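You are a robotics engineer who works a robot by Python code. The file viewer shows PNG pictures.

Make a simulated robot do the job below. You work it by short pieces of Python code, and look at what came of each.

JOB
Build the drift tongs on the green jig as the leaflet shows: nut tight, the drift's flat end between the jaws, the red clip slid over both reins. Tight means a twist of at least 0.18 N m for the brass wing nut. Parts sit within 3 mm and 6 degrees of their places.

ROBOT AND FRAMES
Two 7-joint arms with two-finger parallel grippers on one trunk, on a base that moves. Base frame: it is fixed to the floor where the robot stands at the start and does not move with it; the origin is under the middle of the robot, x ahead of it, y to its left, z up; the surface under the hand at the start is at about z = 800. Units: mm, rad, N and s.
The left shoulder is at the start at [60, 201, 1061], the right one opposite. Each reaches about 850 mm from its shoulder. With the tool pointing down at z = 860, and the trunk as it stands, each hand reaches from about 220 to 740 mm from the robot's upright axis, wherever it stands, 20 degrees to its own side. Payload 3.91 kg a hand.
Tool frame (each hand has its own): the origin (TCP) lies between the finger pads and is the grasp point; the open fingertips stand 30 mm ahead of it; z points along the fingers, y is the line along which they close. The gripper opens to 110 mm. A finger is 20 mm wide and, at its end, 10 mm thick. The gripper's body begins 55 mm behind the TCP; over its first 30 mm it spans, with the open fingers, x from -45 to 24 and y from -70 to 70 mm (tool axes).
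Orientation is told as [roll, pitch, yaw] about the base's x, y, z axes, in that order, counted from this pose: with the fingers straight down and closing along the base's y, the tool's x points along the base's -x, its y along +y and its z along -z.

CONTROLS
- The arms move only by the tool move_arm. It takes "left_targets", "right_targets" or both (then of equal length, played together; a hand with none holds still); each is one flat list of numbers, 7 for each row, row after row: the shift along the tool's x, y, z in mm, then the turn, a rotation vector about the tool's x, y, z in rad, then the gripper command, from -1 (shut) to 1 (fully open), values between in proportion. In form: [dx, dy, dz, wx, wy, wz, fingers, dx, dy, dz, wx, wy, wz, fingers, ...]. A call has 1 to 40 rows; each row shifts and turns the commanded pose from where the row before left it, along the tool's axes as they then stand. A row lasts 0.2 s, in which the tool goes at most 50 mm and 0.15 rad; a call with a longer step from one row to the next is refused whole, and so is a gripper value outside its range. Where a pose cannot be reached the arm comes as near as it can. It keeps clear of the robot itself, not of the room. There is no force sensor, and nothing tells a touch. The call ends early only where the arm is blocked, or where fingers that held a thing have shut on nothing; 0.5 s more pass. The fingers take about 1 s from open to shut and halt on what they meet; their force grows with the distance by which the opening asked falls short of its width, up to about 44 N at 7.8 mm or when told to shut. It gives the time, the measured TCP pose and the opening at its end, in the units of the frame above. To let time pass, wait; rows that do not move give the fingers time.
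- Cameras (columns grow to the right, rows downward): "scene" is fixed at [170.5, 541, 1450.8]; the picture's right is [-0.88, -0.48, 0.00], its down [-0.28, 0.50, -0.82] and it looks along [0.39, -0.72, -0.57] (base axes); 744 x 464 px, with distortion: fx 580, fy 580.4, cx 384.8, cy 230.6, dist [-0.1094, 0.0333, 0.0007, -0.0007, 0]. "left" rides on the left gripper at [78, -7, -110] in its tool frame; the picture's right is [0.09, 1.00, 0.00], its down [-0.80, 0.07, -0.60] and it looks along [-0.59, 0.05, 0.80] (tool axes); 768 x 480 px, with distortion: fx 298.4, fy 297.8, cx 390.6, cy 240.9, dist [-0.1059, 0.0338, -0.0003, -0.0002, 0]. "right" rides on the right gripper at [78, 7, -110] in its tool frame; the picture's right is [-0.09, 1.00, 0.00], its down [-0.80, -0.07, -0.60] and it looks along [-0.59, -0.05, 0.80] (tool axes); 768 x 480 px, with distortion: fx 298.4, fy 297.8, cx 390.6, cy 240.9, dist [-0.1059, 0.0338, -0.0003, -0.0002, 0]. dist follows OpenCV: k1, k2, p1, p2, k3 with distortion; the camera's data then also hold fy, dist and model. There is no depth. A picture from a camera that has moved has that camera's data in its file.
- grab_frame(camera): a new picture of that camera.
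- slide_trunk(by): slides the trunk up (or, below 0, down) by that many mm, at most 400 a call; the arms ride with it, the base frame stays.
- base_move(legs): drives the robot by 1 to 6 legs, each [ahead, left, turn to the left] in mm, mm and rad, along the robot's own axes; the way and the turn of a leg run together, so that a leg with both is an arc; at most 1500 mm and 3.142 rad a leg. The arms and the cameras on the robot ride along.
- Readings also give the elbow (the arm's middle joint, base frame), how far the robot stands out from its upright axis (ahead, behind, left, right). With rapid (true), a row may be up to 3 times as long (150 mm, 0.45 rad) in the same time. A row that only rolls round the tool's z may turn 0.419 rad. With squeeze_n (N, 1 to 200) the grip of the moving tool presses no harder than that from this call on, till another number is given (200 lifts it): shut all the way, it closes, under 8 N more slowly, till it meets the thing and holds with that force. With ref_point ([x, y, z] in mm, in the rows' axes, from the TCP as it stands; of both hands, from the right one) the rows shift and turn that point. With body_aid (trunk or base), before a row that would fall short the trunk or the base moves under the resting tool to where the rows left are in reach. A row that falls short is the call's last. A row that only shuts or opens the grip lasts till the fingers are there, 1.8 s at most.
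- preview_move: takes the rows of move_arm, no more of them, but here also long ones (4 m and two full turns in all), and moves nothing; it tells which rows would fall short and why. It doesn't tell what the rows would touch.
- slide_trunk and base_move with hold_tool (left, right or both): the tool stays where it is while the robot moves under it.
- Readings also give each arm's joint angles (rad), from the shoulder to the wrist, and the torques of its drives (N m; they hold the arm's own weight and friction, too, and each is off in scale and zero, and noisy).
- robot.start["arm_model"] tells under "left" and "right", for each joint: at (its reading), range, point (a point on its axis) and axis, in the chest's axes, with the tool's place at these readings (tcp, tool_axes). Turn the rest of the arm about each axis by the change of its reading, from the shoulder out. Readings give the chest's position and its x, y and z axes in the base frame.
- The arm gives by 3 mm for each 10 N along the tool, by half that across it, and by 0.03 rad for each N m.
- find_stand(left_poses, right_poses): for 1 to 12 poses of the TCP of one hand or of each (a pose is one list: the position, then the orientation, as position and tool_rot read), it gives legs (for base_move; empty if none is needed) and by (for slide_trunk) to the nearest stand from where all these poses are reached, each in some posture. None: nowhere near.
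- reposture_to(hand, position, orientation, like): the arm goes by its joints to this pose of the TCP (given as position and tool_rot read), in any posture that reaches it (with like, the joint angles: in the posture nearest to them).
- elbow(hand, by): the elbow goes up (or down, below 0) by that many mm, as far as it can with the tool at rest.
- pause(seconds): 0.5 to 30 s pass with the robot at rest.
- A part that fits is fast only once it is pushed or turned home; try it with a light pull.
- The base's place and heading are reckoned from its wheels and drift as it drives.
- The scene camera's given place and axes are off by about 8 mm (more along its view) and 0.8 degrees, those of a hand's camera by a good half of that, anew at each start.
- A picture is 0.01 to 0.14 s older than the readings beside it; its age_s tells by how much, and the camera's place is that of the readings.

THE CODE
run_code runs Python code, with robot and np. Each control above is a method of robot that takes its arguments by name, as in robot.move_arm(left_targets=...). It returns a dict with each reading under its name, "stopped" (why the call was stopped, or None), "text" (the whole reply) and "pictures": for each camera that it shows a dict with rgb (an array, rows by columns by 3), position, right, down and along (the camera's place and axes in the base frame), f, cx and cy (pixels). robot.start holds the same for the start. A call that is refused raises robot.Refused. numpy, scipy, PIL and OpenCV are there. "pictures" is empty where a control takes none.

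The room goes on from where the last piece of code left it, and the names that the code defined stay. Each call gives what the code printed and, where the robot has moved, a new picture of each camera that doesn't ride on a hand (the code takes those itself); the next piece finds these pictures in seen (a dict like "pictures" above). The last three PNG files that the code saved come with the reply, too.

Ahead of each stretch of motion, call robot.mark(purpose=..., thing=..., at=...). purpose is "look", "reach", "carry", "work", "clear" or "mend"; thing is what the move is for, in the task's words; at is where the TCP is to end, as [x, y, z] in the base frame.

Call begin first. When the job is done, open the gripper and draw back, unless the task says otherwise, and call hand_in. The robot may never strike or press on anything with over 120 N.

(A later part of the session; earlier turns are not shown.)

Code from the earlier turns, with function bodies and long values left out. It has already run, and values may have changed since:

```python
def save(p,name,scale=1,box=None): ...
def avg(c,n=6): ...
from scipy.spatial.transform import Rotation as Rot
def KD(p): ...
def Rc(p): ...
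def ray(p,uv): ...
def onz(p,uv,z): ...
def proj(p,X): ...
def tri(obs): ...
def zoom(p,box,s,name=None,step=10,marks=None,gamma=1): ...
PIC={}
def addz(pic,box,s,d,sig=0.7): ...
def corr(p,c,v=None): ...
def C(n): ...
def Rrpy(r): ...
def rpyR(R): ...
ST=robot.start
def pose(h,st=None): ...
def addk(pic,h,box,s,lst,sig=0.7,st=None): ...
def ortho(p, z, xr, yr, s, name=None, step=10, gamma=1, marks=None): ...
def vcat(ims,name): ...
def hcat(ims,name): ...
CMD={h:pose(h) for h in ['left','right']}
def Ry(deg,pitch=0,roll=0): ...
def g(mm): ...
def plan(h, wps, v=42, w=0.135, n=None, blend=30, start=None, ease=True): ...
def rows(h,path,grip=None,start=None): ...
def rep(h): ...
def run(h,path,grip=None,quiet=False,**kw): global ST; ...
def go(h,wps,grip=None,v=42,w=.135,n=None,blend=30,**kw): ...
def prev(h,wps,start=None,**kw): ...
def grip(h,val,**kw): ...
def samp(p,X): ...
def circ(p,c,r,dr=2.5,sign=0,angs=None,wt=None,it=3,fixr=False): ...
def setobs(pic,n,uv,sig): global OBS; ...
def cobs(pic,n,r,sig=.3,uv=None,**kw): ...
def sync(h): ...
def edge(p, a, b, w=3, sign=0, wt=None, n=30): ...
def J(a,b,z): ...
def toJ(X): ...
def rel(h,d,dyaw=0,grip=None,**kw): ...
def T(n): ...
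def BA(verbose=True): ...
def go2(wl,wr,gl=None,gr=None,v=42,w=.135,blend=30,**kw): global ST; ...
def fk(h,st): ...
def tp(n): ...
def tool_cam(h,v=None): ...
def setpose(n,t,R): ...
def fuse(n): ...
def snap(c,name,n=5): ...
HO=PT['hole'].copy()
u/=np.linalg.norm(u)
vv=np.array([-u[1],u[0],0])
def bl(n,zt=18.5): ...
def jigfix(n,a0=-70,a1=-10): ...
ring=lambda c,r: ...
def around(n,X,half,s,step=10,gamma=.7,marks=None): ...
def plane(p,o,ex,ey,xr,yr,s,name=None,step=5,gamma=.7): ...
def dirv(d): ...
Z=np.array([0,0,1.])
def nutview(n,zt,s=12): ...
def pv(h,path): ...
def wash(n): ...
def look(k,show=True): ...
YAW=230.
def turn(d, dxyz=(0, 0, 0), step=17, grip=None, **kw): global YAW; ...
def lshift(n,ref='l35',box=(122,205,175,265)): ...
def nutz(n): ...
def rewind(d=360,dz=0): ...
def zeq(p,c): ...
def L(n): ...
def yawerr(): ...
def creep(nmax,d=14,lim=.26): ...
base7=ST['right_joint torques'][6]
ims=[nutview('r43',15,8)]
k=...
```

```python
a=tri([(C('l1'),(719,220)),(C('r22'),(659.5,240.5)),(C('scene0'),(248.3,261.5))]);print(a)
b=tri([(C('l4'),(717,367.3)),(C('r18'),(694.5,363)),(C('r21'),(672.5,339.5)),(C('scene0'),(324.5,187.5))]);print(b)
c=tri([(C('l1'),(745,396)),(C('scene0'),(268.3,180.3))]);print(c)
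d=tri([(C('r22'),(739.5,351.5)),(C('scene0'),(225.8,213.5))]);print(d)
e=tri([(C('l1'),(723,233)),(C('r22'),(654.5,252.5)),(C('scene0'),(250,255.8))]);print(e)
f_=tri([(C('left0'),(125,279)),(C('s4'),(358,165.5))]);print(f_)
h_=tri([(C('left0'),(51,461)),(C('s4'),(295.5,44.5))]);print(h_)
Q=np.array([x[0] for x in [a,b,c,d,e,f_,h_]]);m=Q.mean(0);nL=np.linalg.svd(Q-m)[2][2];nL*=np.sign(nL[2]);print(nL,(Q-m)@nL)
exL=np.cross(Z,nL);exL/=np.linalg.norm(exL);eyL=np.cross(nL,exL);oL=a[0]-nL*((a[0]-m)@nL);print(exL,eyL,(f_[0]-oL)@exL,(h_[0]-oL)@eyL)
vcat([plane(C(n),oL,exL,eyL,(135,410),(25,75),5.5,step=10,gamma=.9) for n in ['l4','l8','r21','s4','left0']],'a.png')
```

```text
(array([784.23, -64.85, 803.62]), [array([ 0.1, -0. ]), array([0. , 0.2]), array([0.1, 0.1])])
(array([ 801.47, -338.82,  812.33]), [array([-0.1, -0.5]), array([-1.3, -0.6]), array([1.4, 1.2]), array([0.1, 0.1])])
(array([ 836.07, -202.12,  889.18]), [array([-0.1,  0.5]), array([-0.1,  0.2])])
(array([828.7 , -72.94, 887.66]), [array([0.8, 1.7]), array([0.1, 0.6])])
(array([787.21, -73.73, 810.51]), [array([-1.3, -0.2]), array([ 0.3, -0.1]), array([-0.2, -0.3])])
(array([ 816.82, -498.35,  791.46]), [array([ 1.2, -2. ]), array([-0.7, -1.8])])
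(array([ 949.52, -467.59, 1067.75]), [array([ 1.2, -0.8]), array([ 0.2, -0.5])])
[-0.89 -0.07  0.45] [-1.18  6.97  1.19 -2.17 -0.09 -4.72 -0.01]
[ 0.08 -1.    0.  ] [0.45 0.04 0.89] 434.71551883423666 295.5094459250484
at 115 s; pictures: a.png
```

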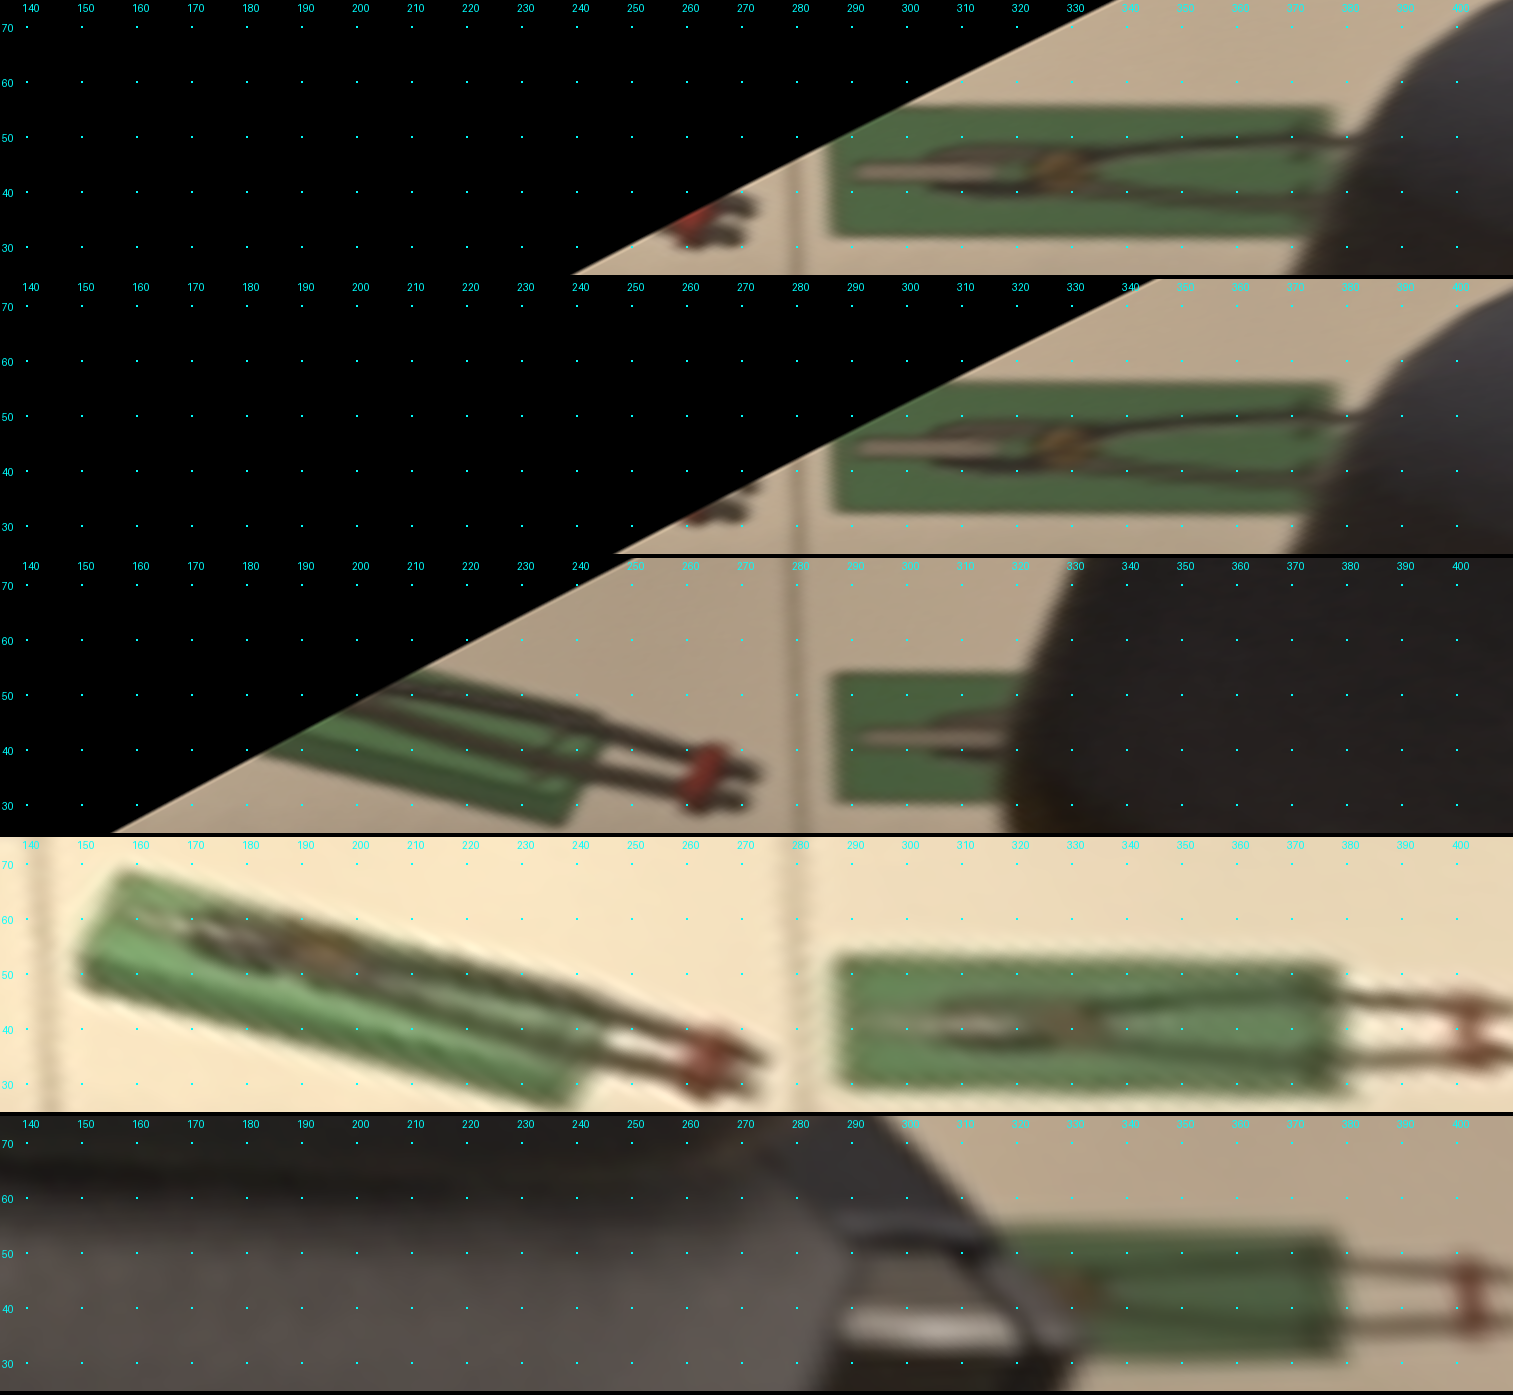

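```python
dd=dirv(60);dn=dirv(150)
vcat([plane(C(n),[669,-213,821],dd,dn,(-55,55),(-16,16),8,step=5,gamma=.8) for n in ['right0','r13','r22','l4','s4']],'a.png')
c=CMD['right'][0];G=np.array([654.5,-238,845.]);Pp=J(-111,0,871)
up=np.array([0,0,60])
x=pv('right',[(c+up,Ry(203)),((c+up+G+up)/2,Ry(130)),(G+up,Ry(60)),(G,Ry(60)),(G+up,Ry(60)),((G+Pp)/2+up,Ry(-13)),(Pp+up,Ry(-86.6)),(Pp,Ry(-86.6))])
print(Pp)
vcat([plane(C(n),oL,exL,eyL,(280,420),(90,190),7,step=10,gamma=.9) for n in ['s4','left0']],'b.png')
```

```text
every row is in reach
[393.3   75.57 871.  ]
at 115 s; pictures: scene, a.png, b.png
```

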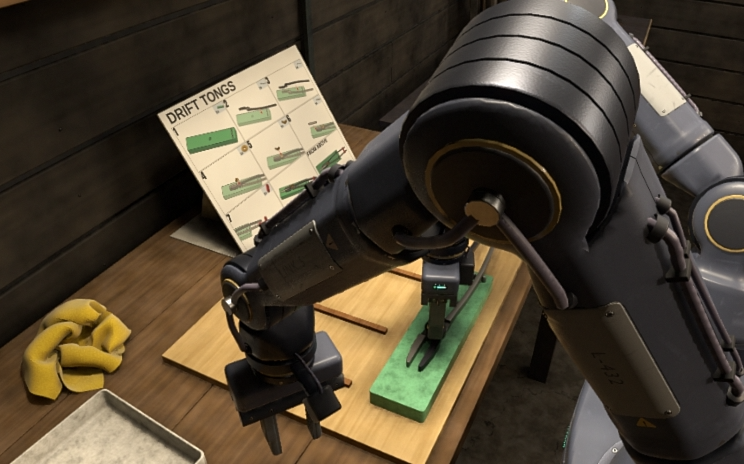

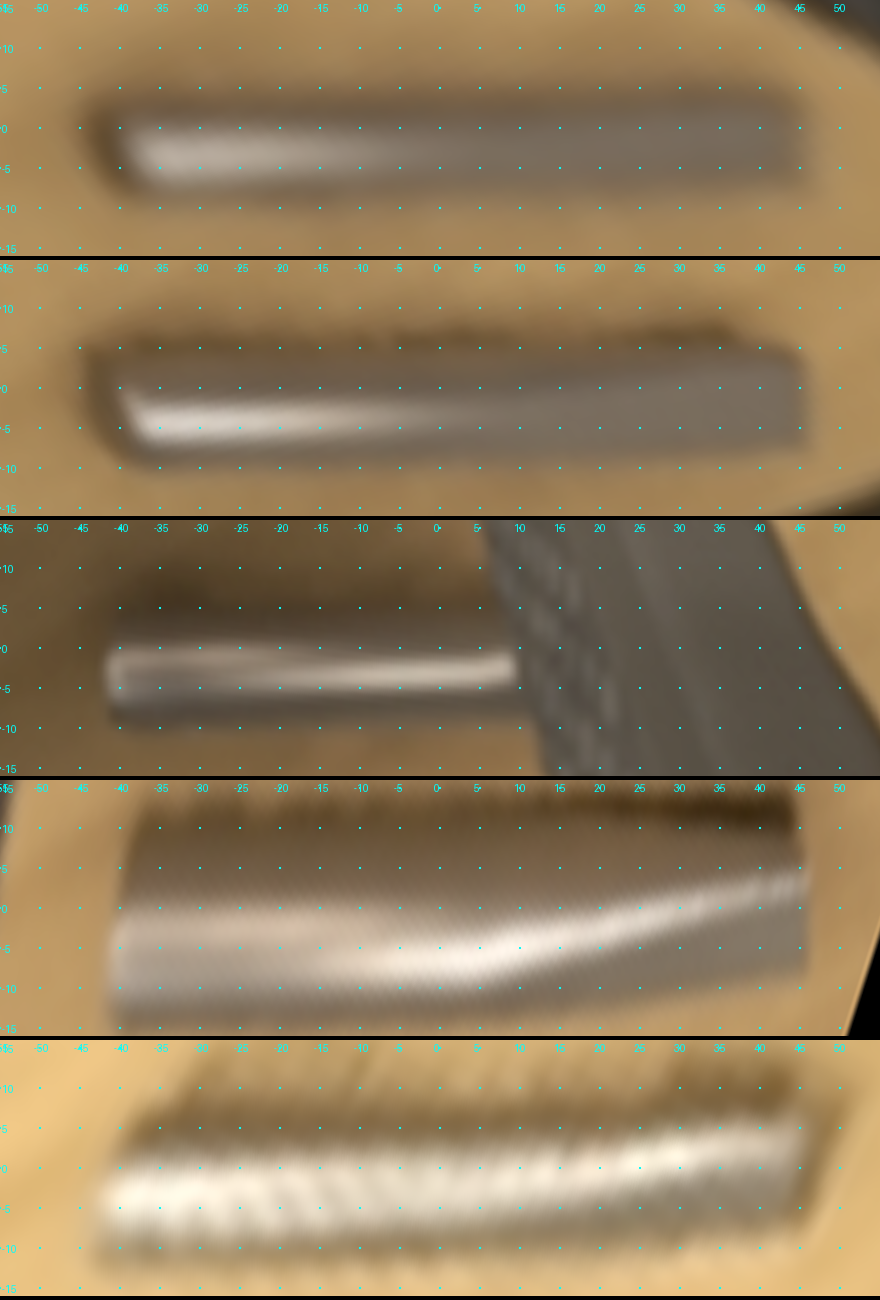

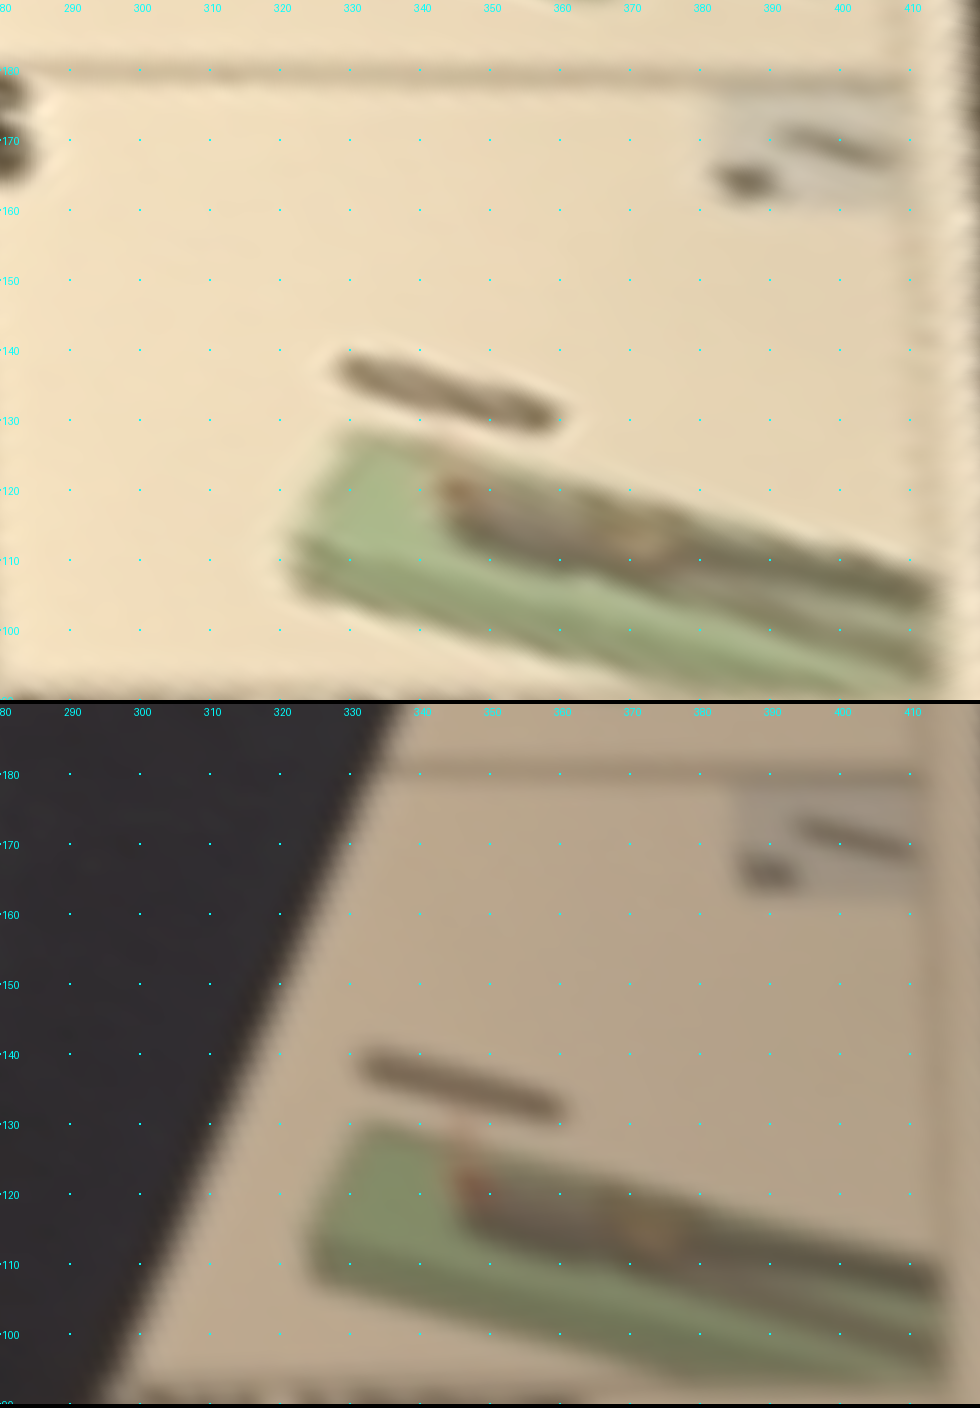

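```python
robot.mark(purpose='clear',thing='brass wing nut',at=[400,-35,945])
grip('right',g(50),quiet=True)
rel('right',[0,0,58],v=30)
r=snap('right','r50');p=snap('left','l50');s=snap('scene','s50')
save(r,'a.png',2)
def jview(n,z,ar,br,s,step=10,gamma=.7): return plane(C(n) if isinstance(n,str) else n,[HO[0],HO[1],z],u,vv,ar,br,s,step=step,gamma=gamma)
vcat([jview(n,852,(-150,40),(-45,45),6) for n in ['r50','l29']],'b.png')
hcat([zoom(p,(50,200,190,320),6,None,10,gamma=.7),plane(L('l50'),[400,-35.2,0],[-1,0.05,0],Z,(-20,20),(840,884),14,step=2,gamma=.6)],'c.png')
print(tri([(C('left0'),(631,186)),(C('l30'),(612,154))]),tri([(C('left0'),(552,199)),(C('l30'),(509,249))]))
```

```text
right t 116.8 pos [400.5 -36.3 945.8] rpy° [   0.      0.06 -156.53] err [-0.03 -1.05  1.19] [ 0.02 -0.05  0.47] open 49.9 stopped None
   q [0.14, 0.831, 0.897, 1.866, -0.988, 1.208, -2.295] tau [-5.1, -12.59, 4.57, -3.41, -0.11, -0.1, 0.11]
(array([512.48, 378.73, 832.05]), [array([-0.5, -0.9]), array([1.8, 1.3])]) (array([560.14, 284.24, 821.08]), [array([2.7, 5.1]), array([-7.9, -6.3])])
at 117 s; pictures: scene, a.png, b.png, c.png
```

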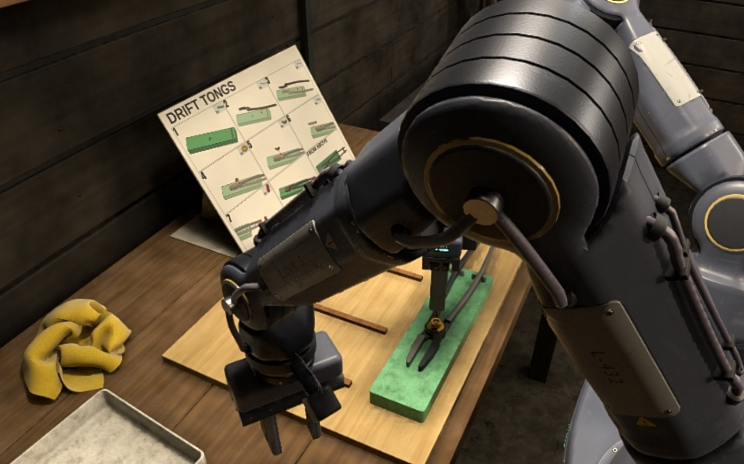

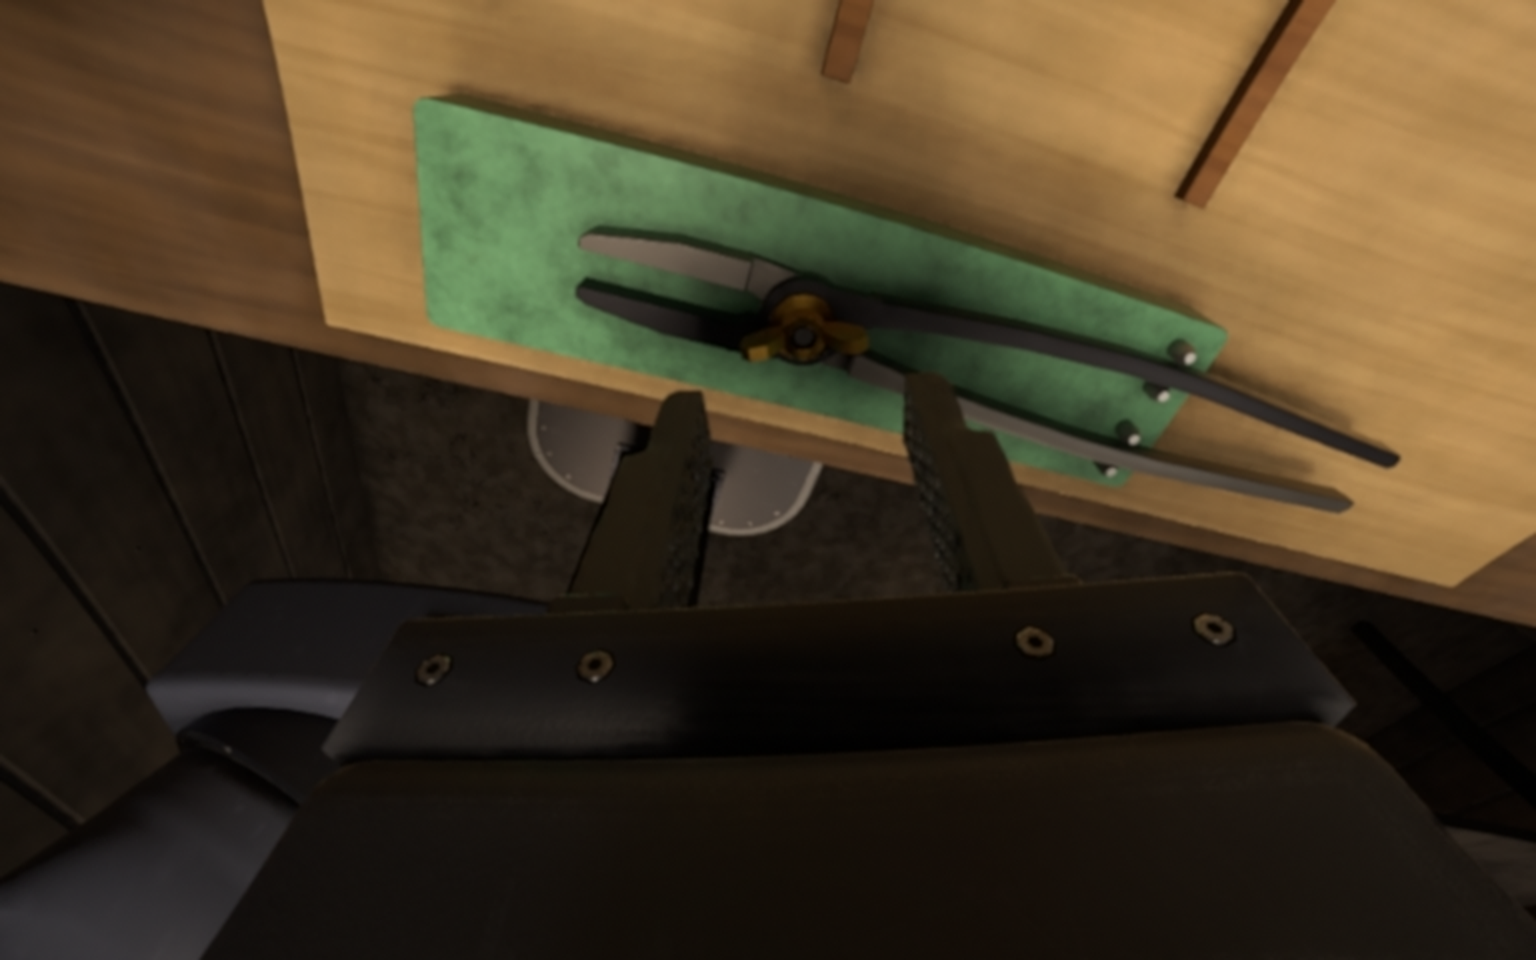

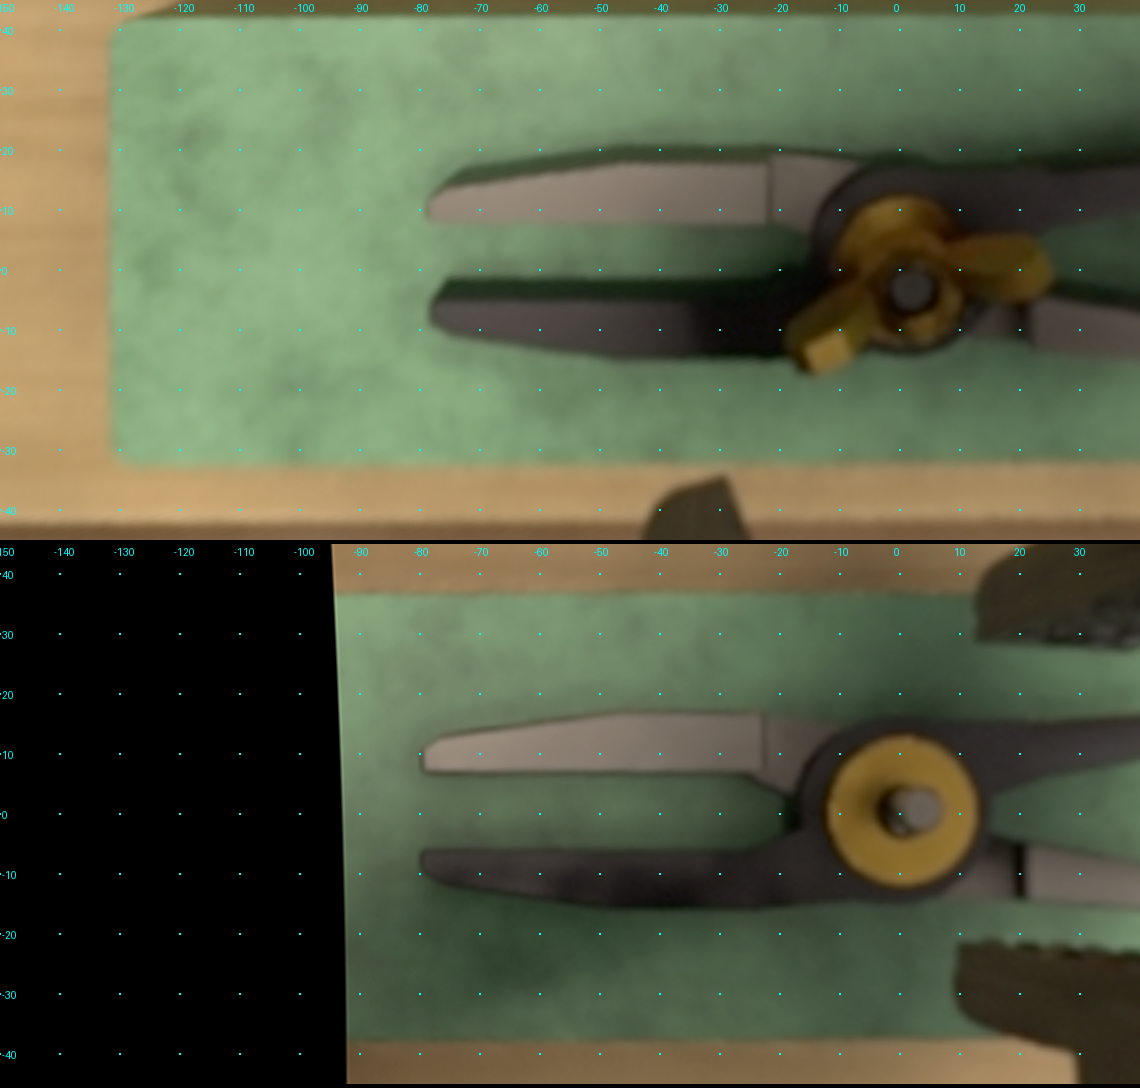

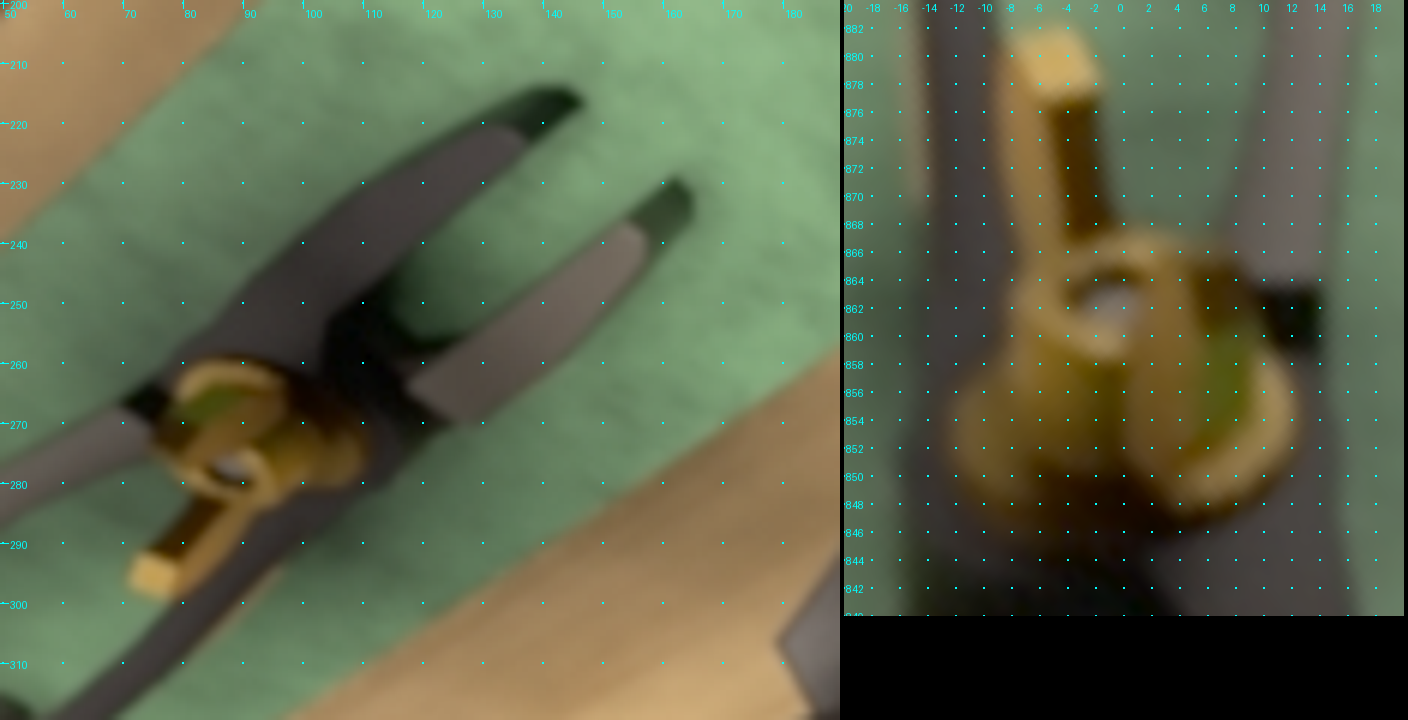

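```python
robot.mark(purpose='reach',thing='drift',at=[663,-228,845])
ST=robot.base_move(legs=[[0,0,0.5]],hold_tool='right');print(ST['text'])
r=snap('right','r51');p=snap('left','l51');s=snap('scene','s51')
CMD['right']=tp('r51');CMD['left']=tp('l51')
vcat([jview(n,852,(-150,290),(-45,45),3.5) for n in ['r50','r51']],'b.png');save(p,'a.png')
```

```text
time: 121.3
left_position: [281.1, 423.0, 913.0]
left_tool_rot: [-0.001, 0.001, -0.078]
left_opening: 36.1
left_joint angles: [-0.056, 0.527, -0.126, 1.847, -0.405, 0.794, -0.335]
left_joint torques: [-4.84, -11.54, 0.79, -3.32, -0.08, -0.09, 0.1]
left_elbow: [63.1, 362.1, 1336.7]
right_position: [401.5, -37.0, 946.0]
right_tool_rot: [0.0, -0.002, -2.743]
right_opening: 49.9
right_joint angles: [0.778, 0.339, 0.946, 2.222, -0.794, 0.951, -2.349]
right_joint torques: [-2.56, -8.97, 2.58, -3.72, -0.11, -0.07, 0.06]
right_elbow: [305.3, -273.0, 1334.1]
trunk travel left (down, up): [-504.0, 86.0]
robot x, y, heading: [-0.3, 0.3, 0.497]
stands out: [500.0, 287.0, 355.0, 460.0]
chest position: [2.0, 0.9, 1060.0]
chest axes: [[0.8804, 0.4743, -0.0016], [-0.4743, 0.8804, 0.0001], [0.0015, 0.0007, 1.0]]
at 121 s; pictures: scene, b.png, a.png
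```

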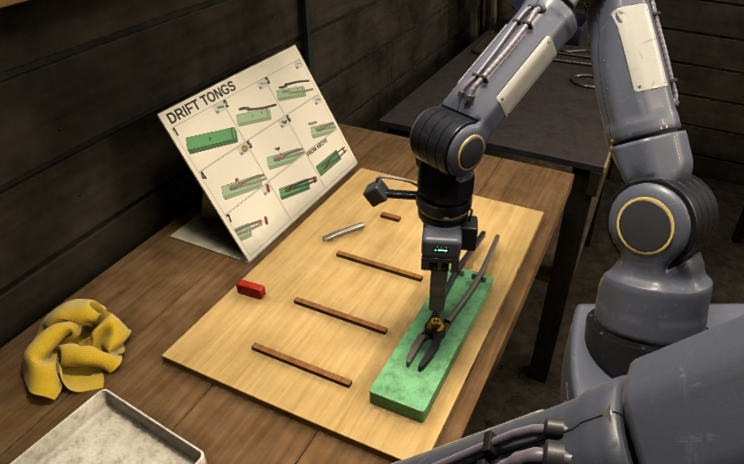

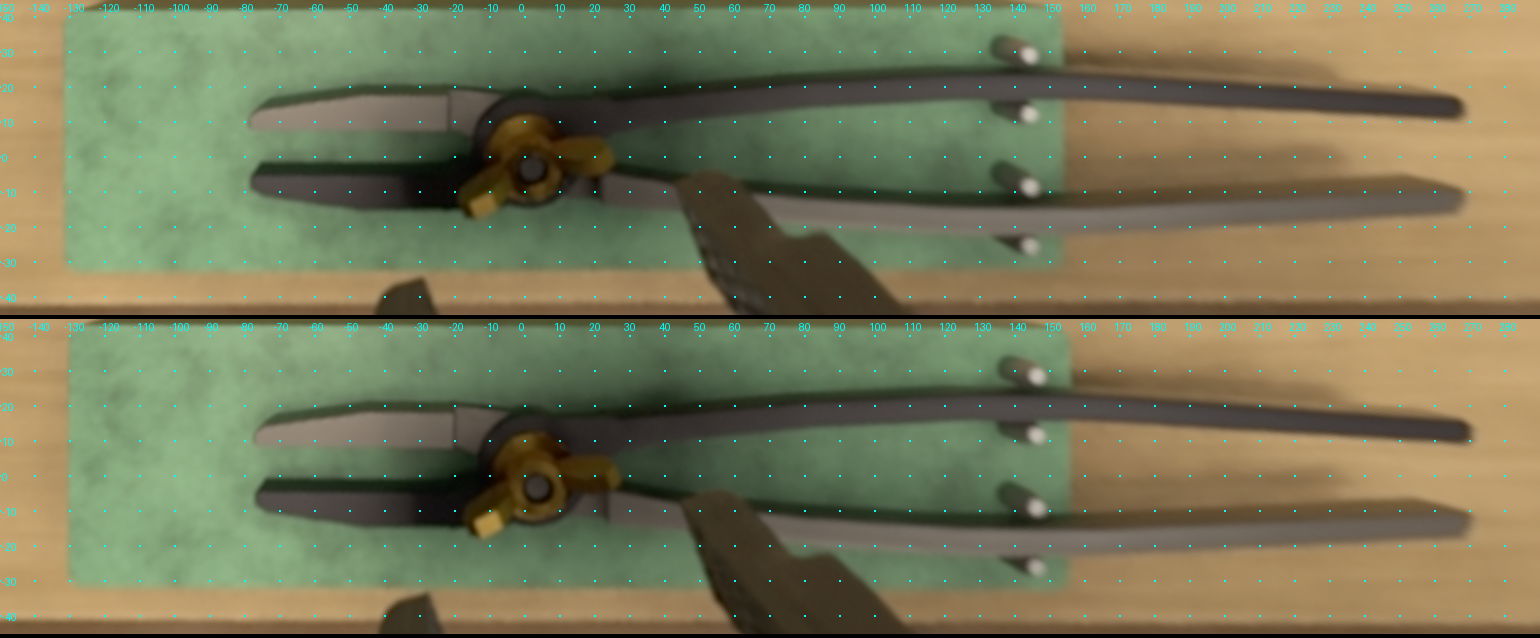

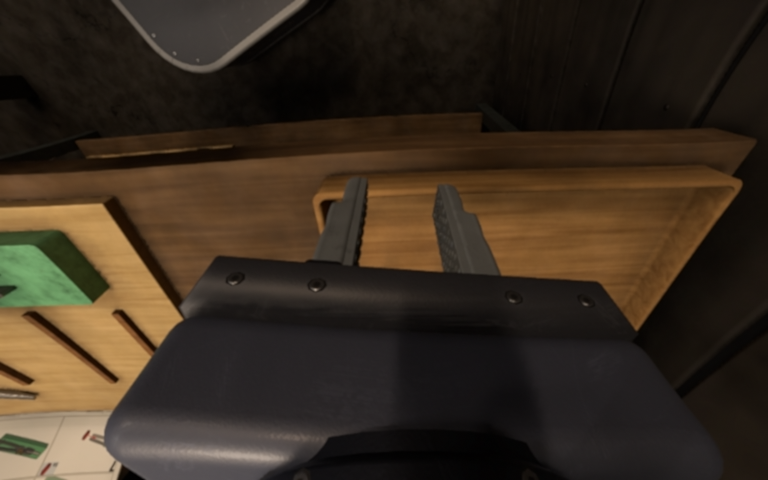

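```python
G=np.array([662.3,-229.8,0])
go('right',[(G+[0,0,935],Ry(60)),(G+[0,0,900],None)],g(30),v=42,w=.145)
r=snap('right','r52',8);t,R=tp('r52');print(t)
save(r,'a.png',2)
plane(r,[669,-213,821],dd,dn,(-55,55),(-16,16),12,'b.png',step=5,gamma=.8)
plane(r,oL,exL,eyL,(135,335),(15,85),7.5,'c.png',step=10,gamma=.9)
```

```text
right t 126.1 pos [ 659.9 -229.7  899.2] rpy° [ 0.   0.  60.1] err [-2.4  0.1 -0.8] [0.  0.  0.1] open 30.2 stopped None
   q [0.796, 0.682, 0.337, 1.297, -0.586, 1.068, -0.85] tau [-4.27, -18.07, 2.99, -4.42, -0.03, -0.04, 0.03]
[ 660.73 -229.83  898.95]
at 126 s; pictures: scene, a.png, b.png, c.png
```

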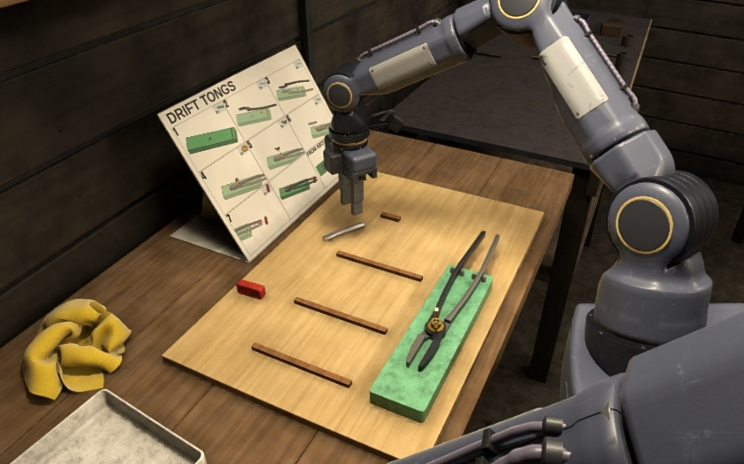

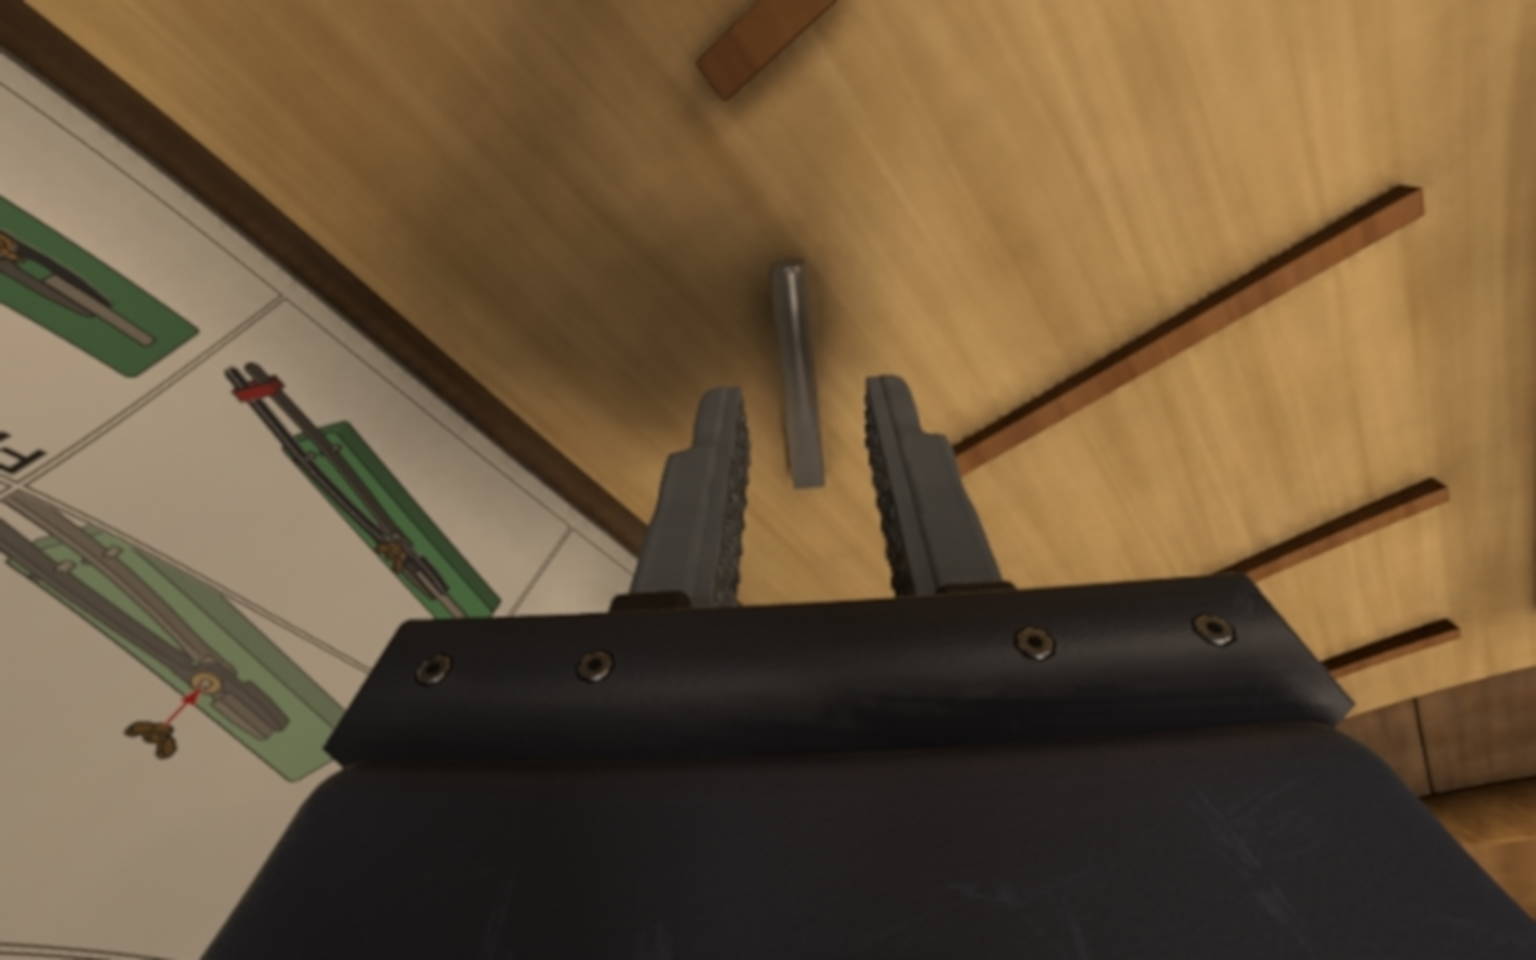

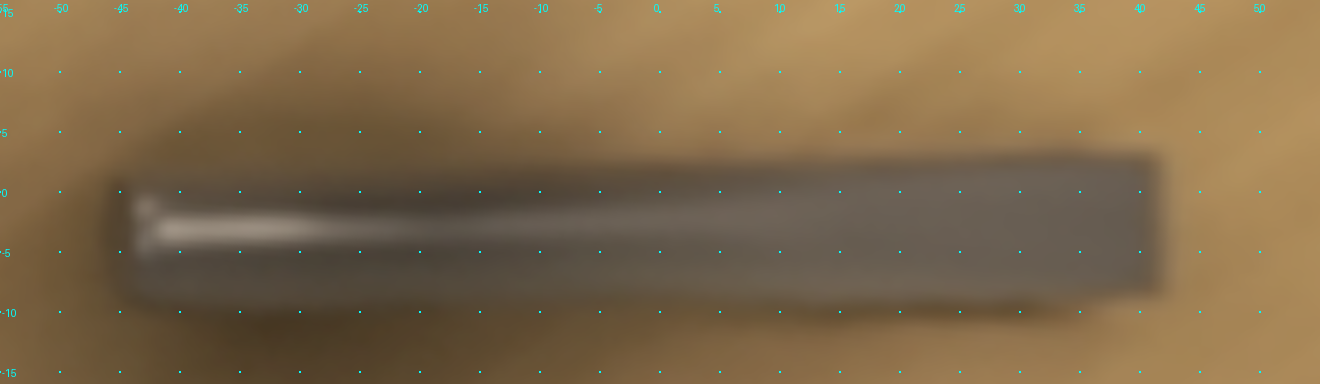

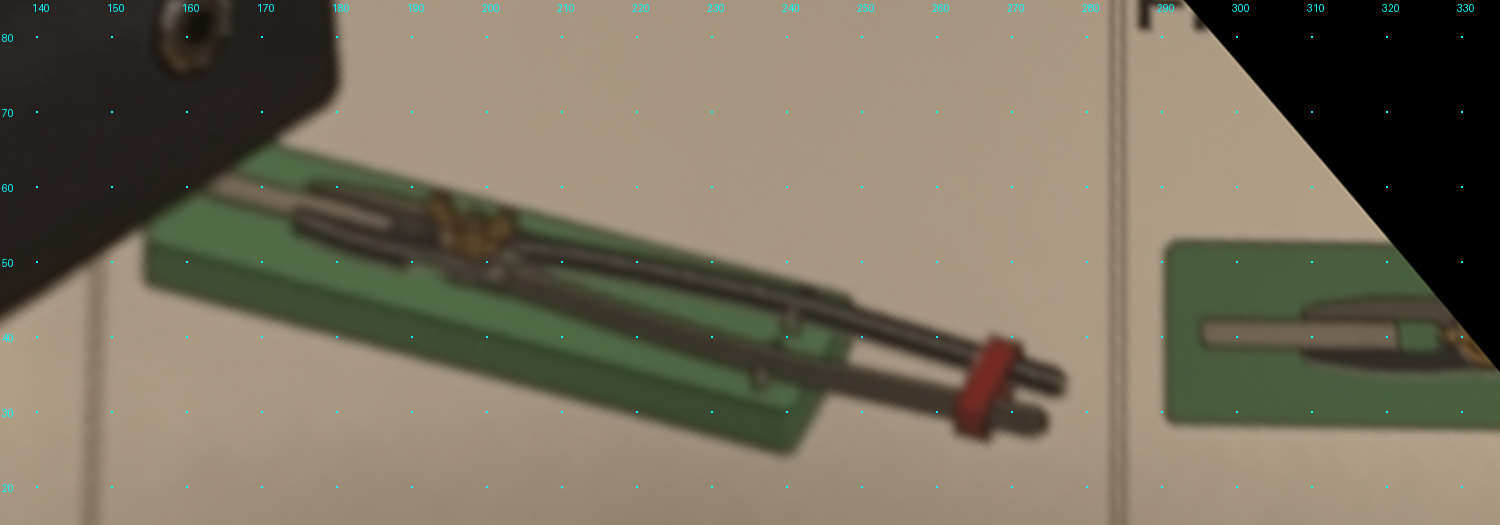

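```python
r=C('r52')
plane(r,oL,exL,eyL,(286,336),(24,56),28,'a.png',step=2,gamma=.6)
plane(r,oL,exL,eyL,(228,284),(20,52),26,'b.png',step=2,gamma=.6)
vcat([plane(C(n),oL,exL,eyL,(315,425),(26,58),13,step=5,gamma=.9) for n in ['left0','s51']],'c.png')
```

```text
at 126 s; pictures: a.png, b.png, c.png
```

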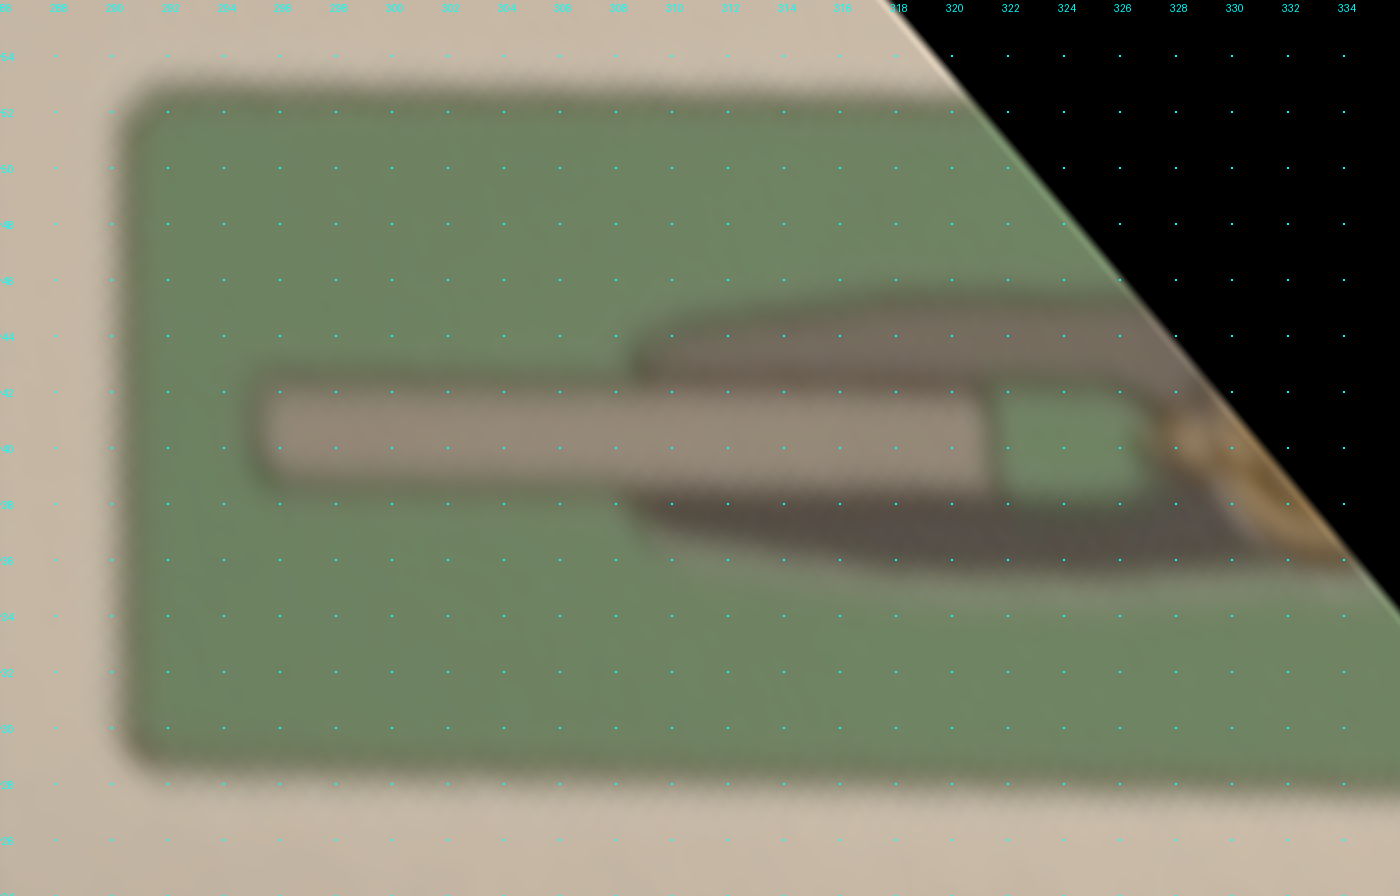

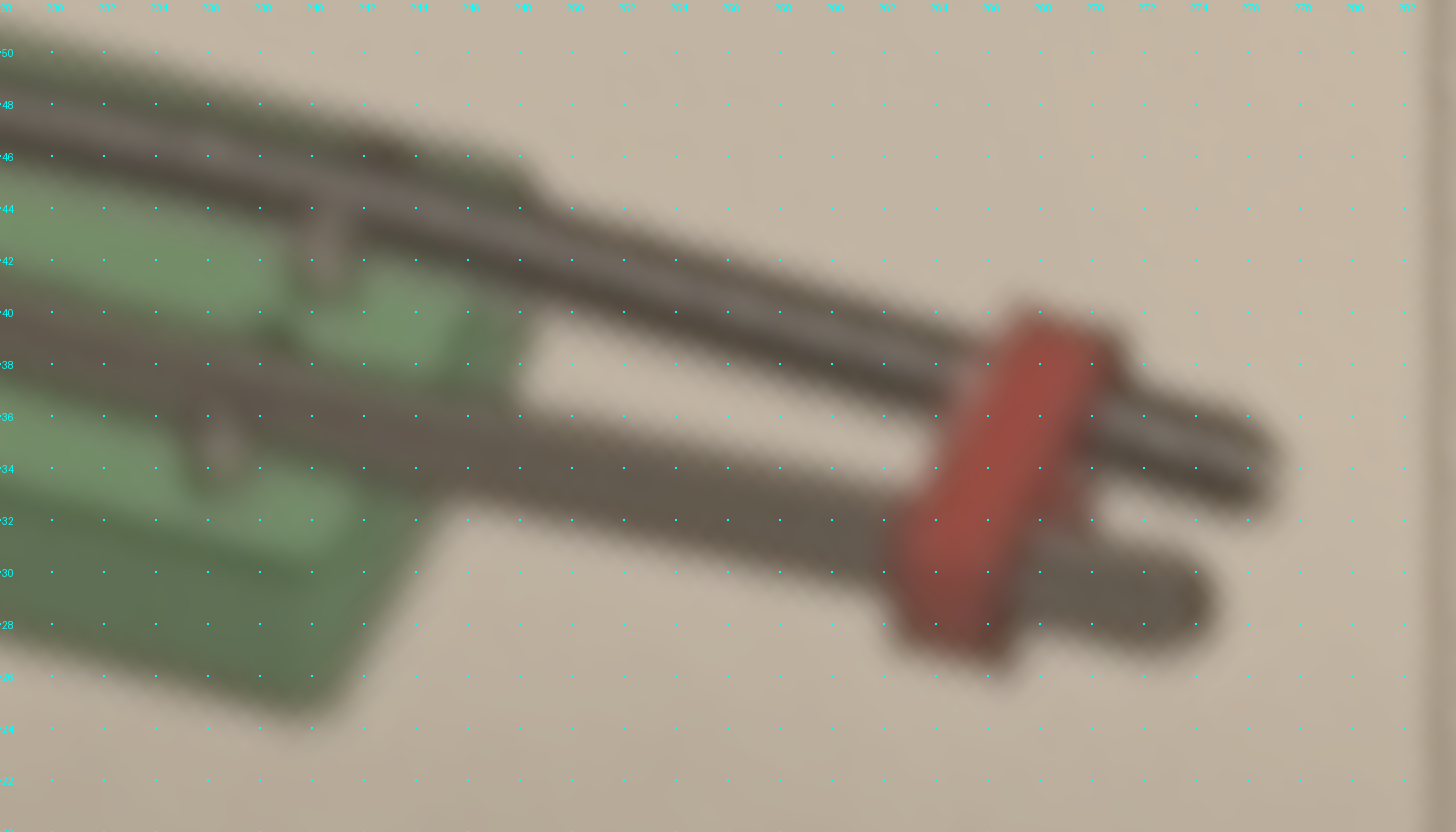

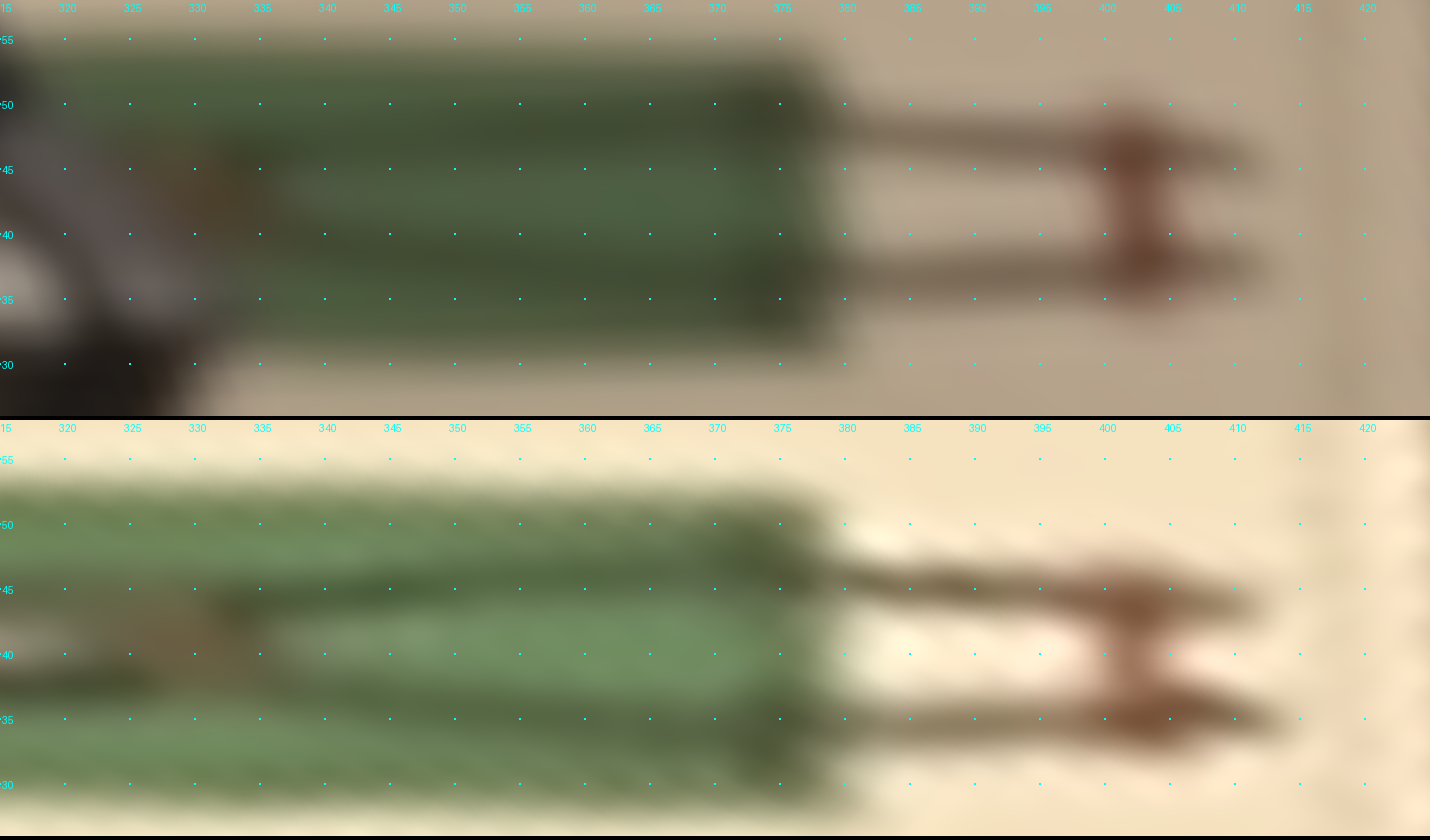

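```python
t,R=tp('r52');c=CMD['right'][0]
tg=np.array([669,-213,0])-19.5*dd-3.6*dn+[0,0,845]
tg[:2]+=.5*(c-t)[:2]
go('right',[(tg+[0,0,25],Ry(60.7)),(tg,None)],v=14,blend=8)
r=snap('right','r53');t,R=tp('r53');print(t)
def tview(n,zt,xr,yr,s,step=5,gamma=.6): return plane(T(n),[0,0,zt],[-1,0,0],[0,1,0],xr,yr,s,step=step,gamma=gamma)
tview('r53',t[2]-820.5,(-35,70),(-22,22),12).save('a.png')
```

```text
right t 127.6 pos [ 662.2 -229.5  845.2] rpy° [ 0.    0.06 60.56] err [-0.95  2.17  0.2 ] [-0.05  0.03 -0.14] open 30.2 stopped None
   q [0.805, 0.778, 0.304, 1.297, -0.616, 0.967, -0.843] tau [-5.21, -17.55, 2.66, -3.63, -0.1, -0.14, 0.11]
[ 662.15 -229.68  844.42]
at 128 s; pictures: scene, a.png
```

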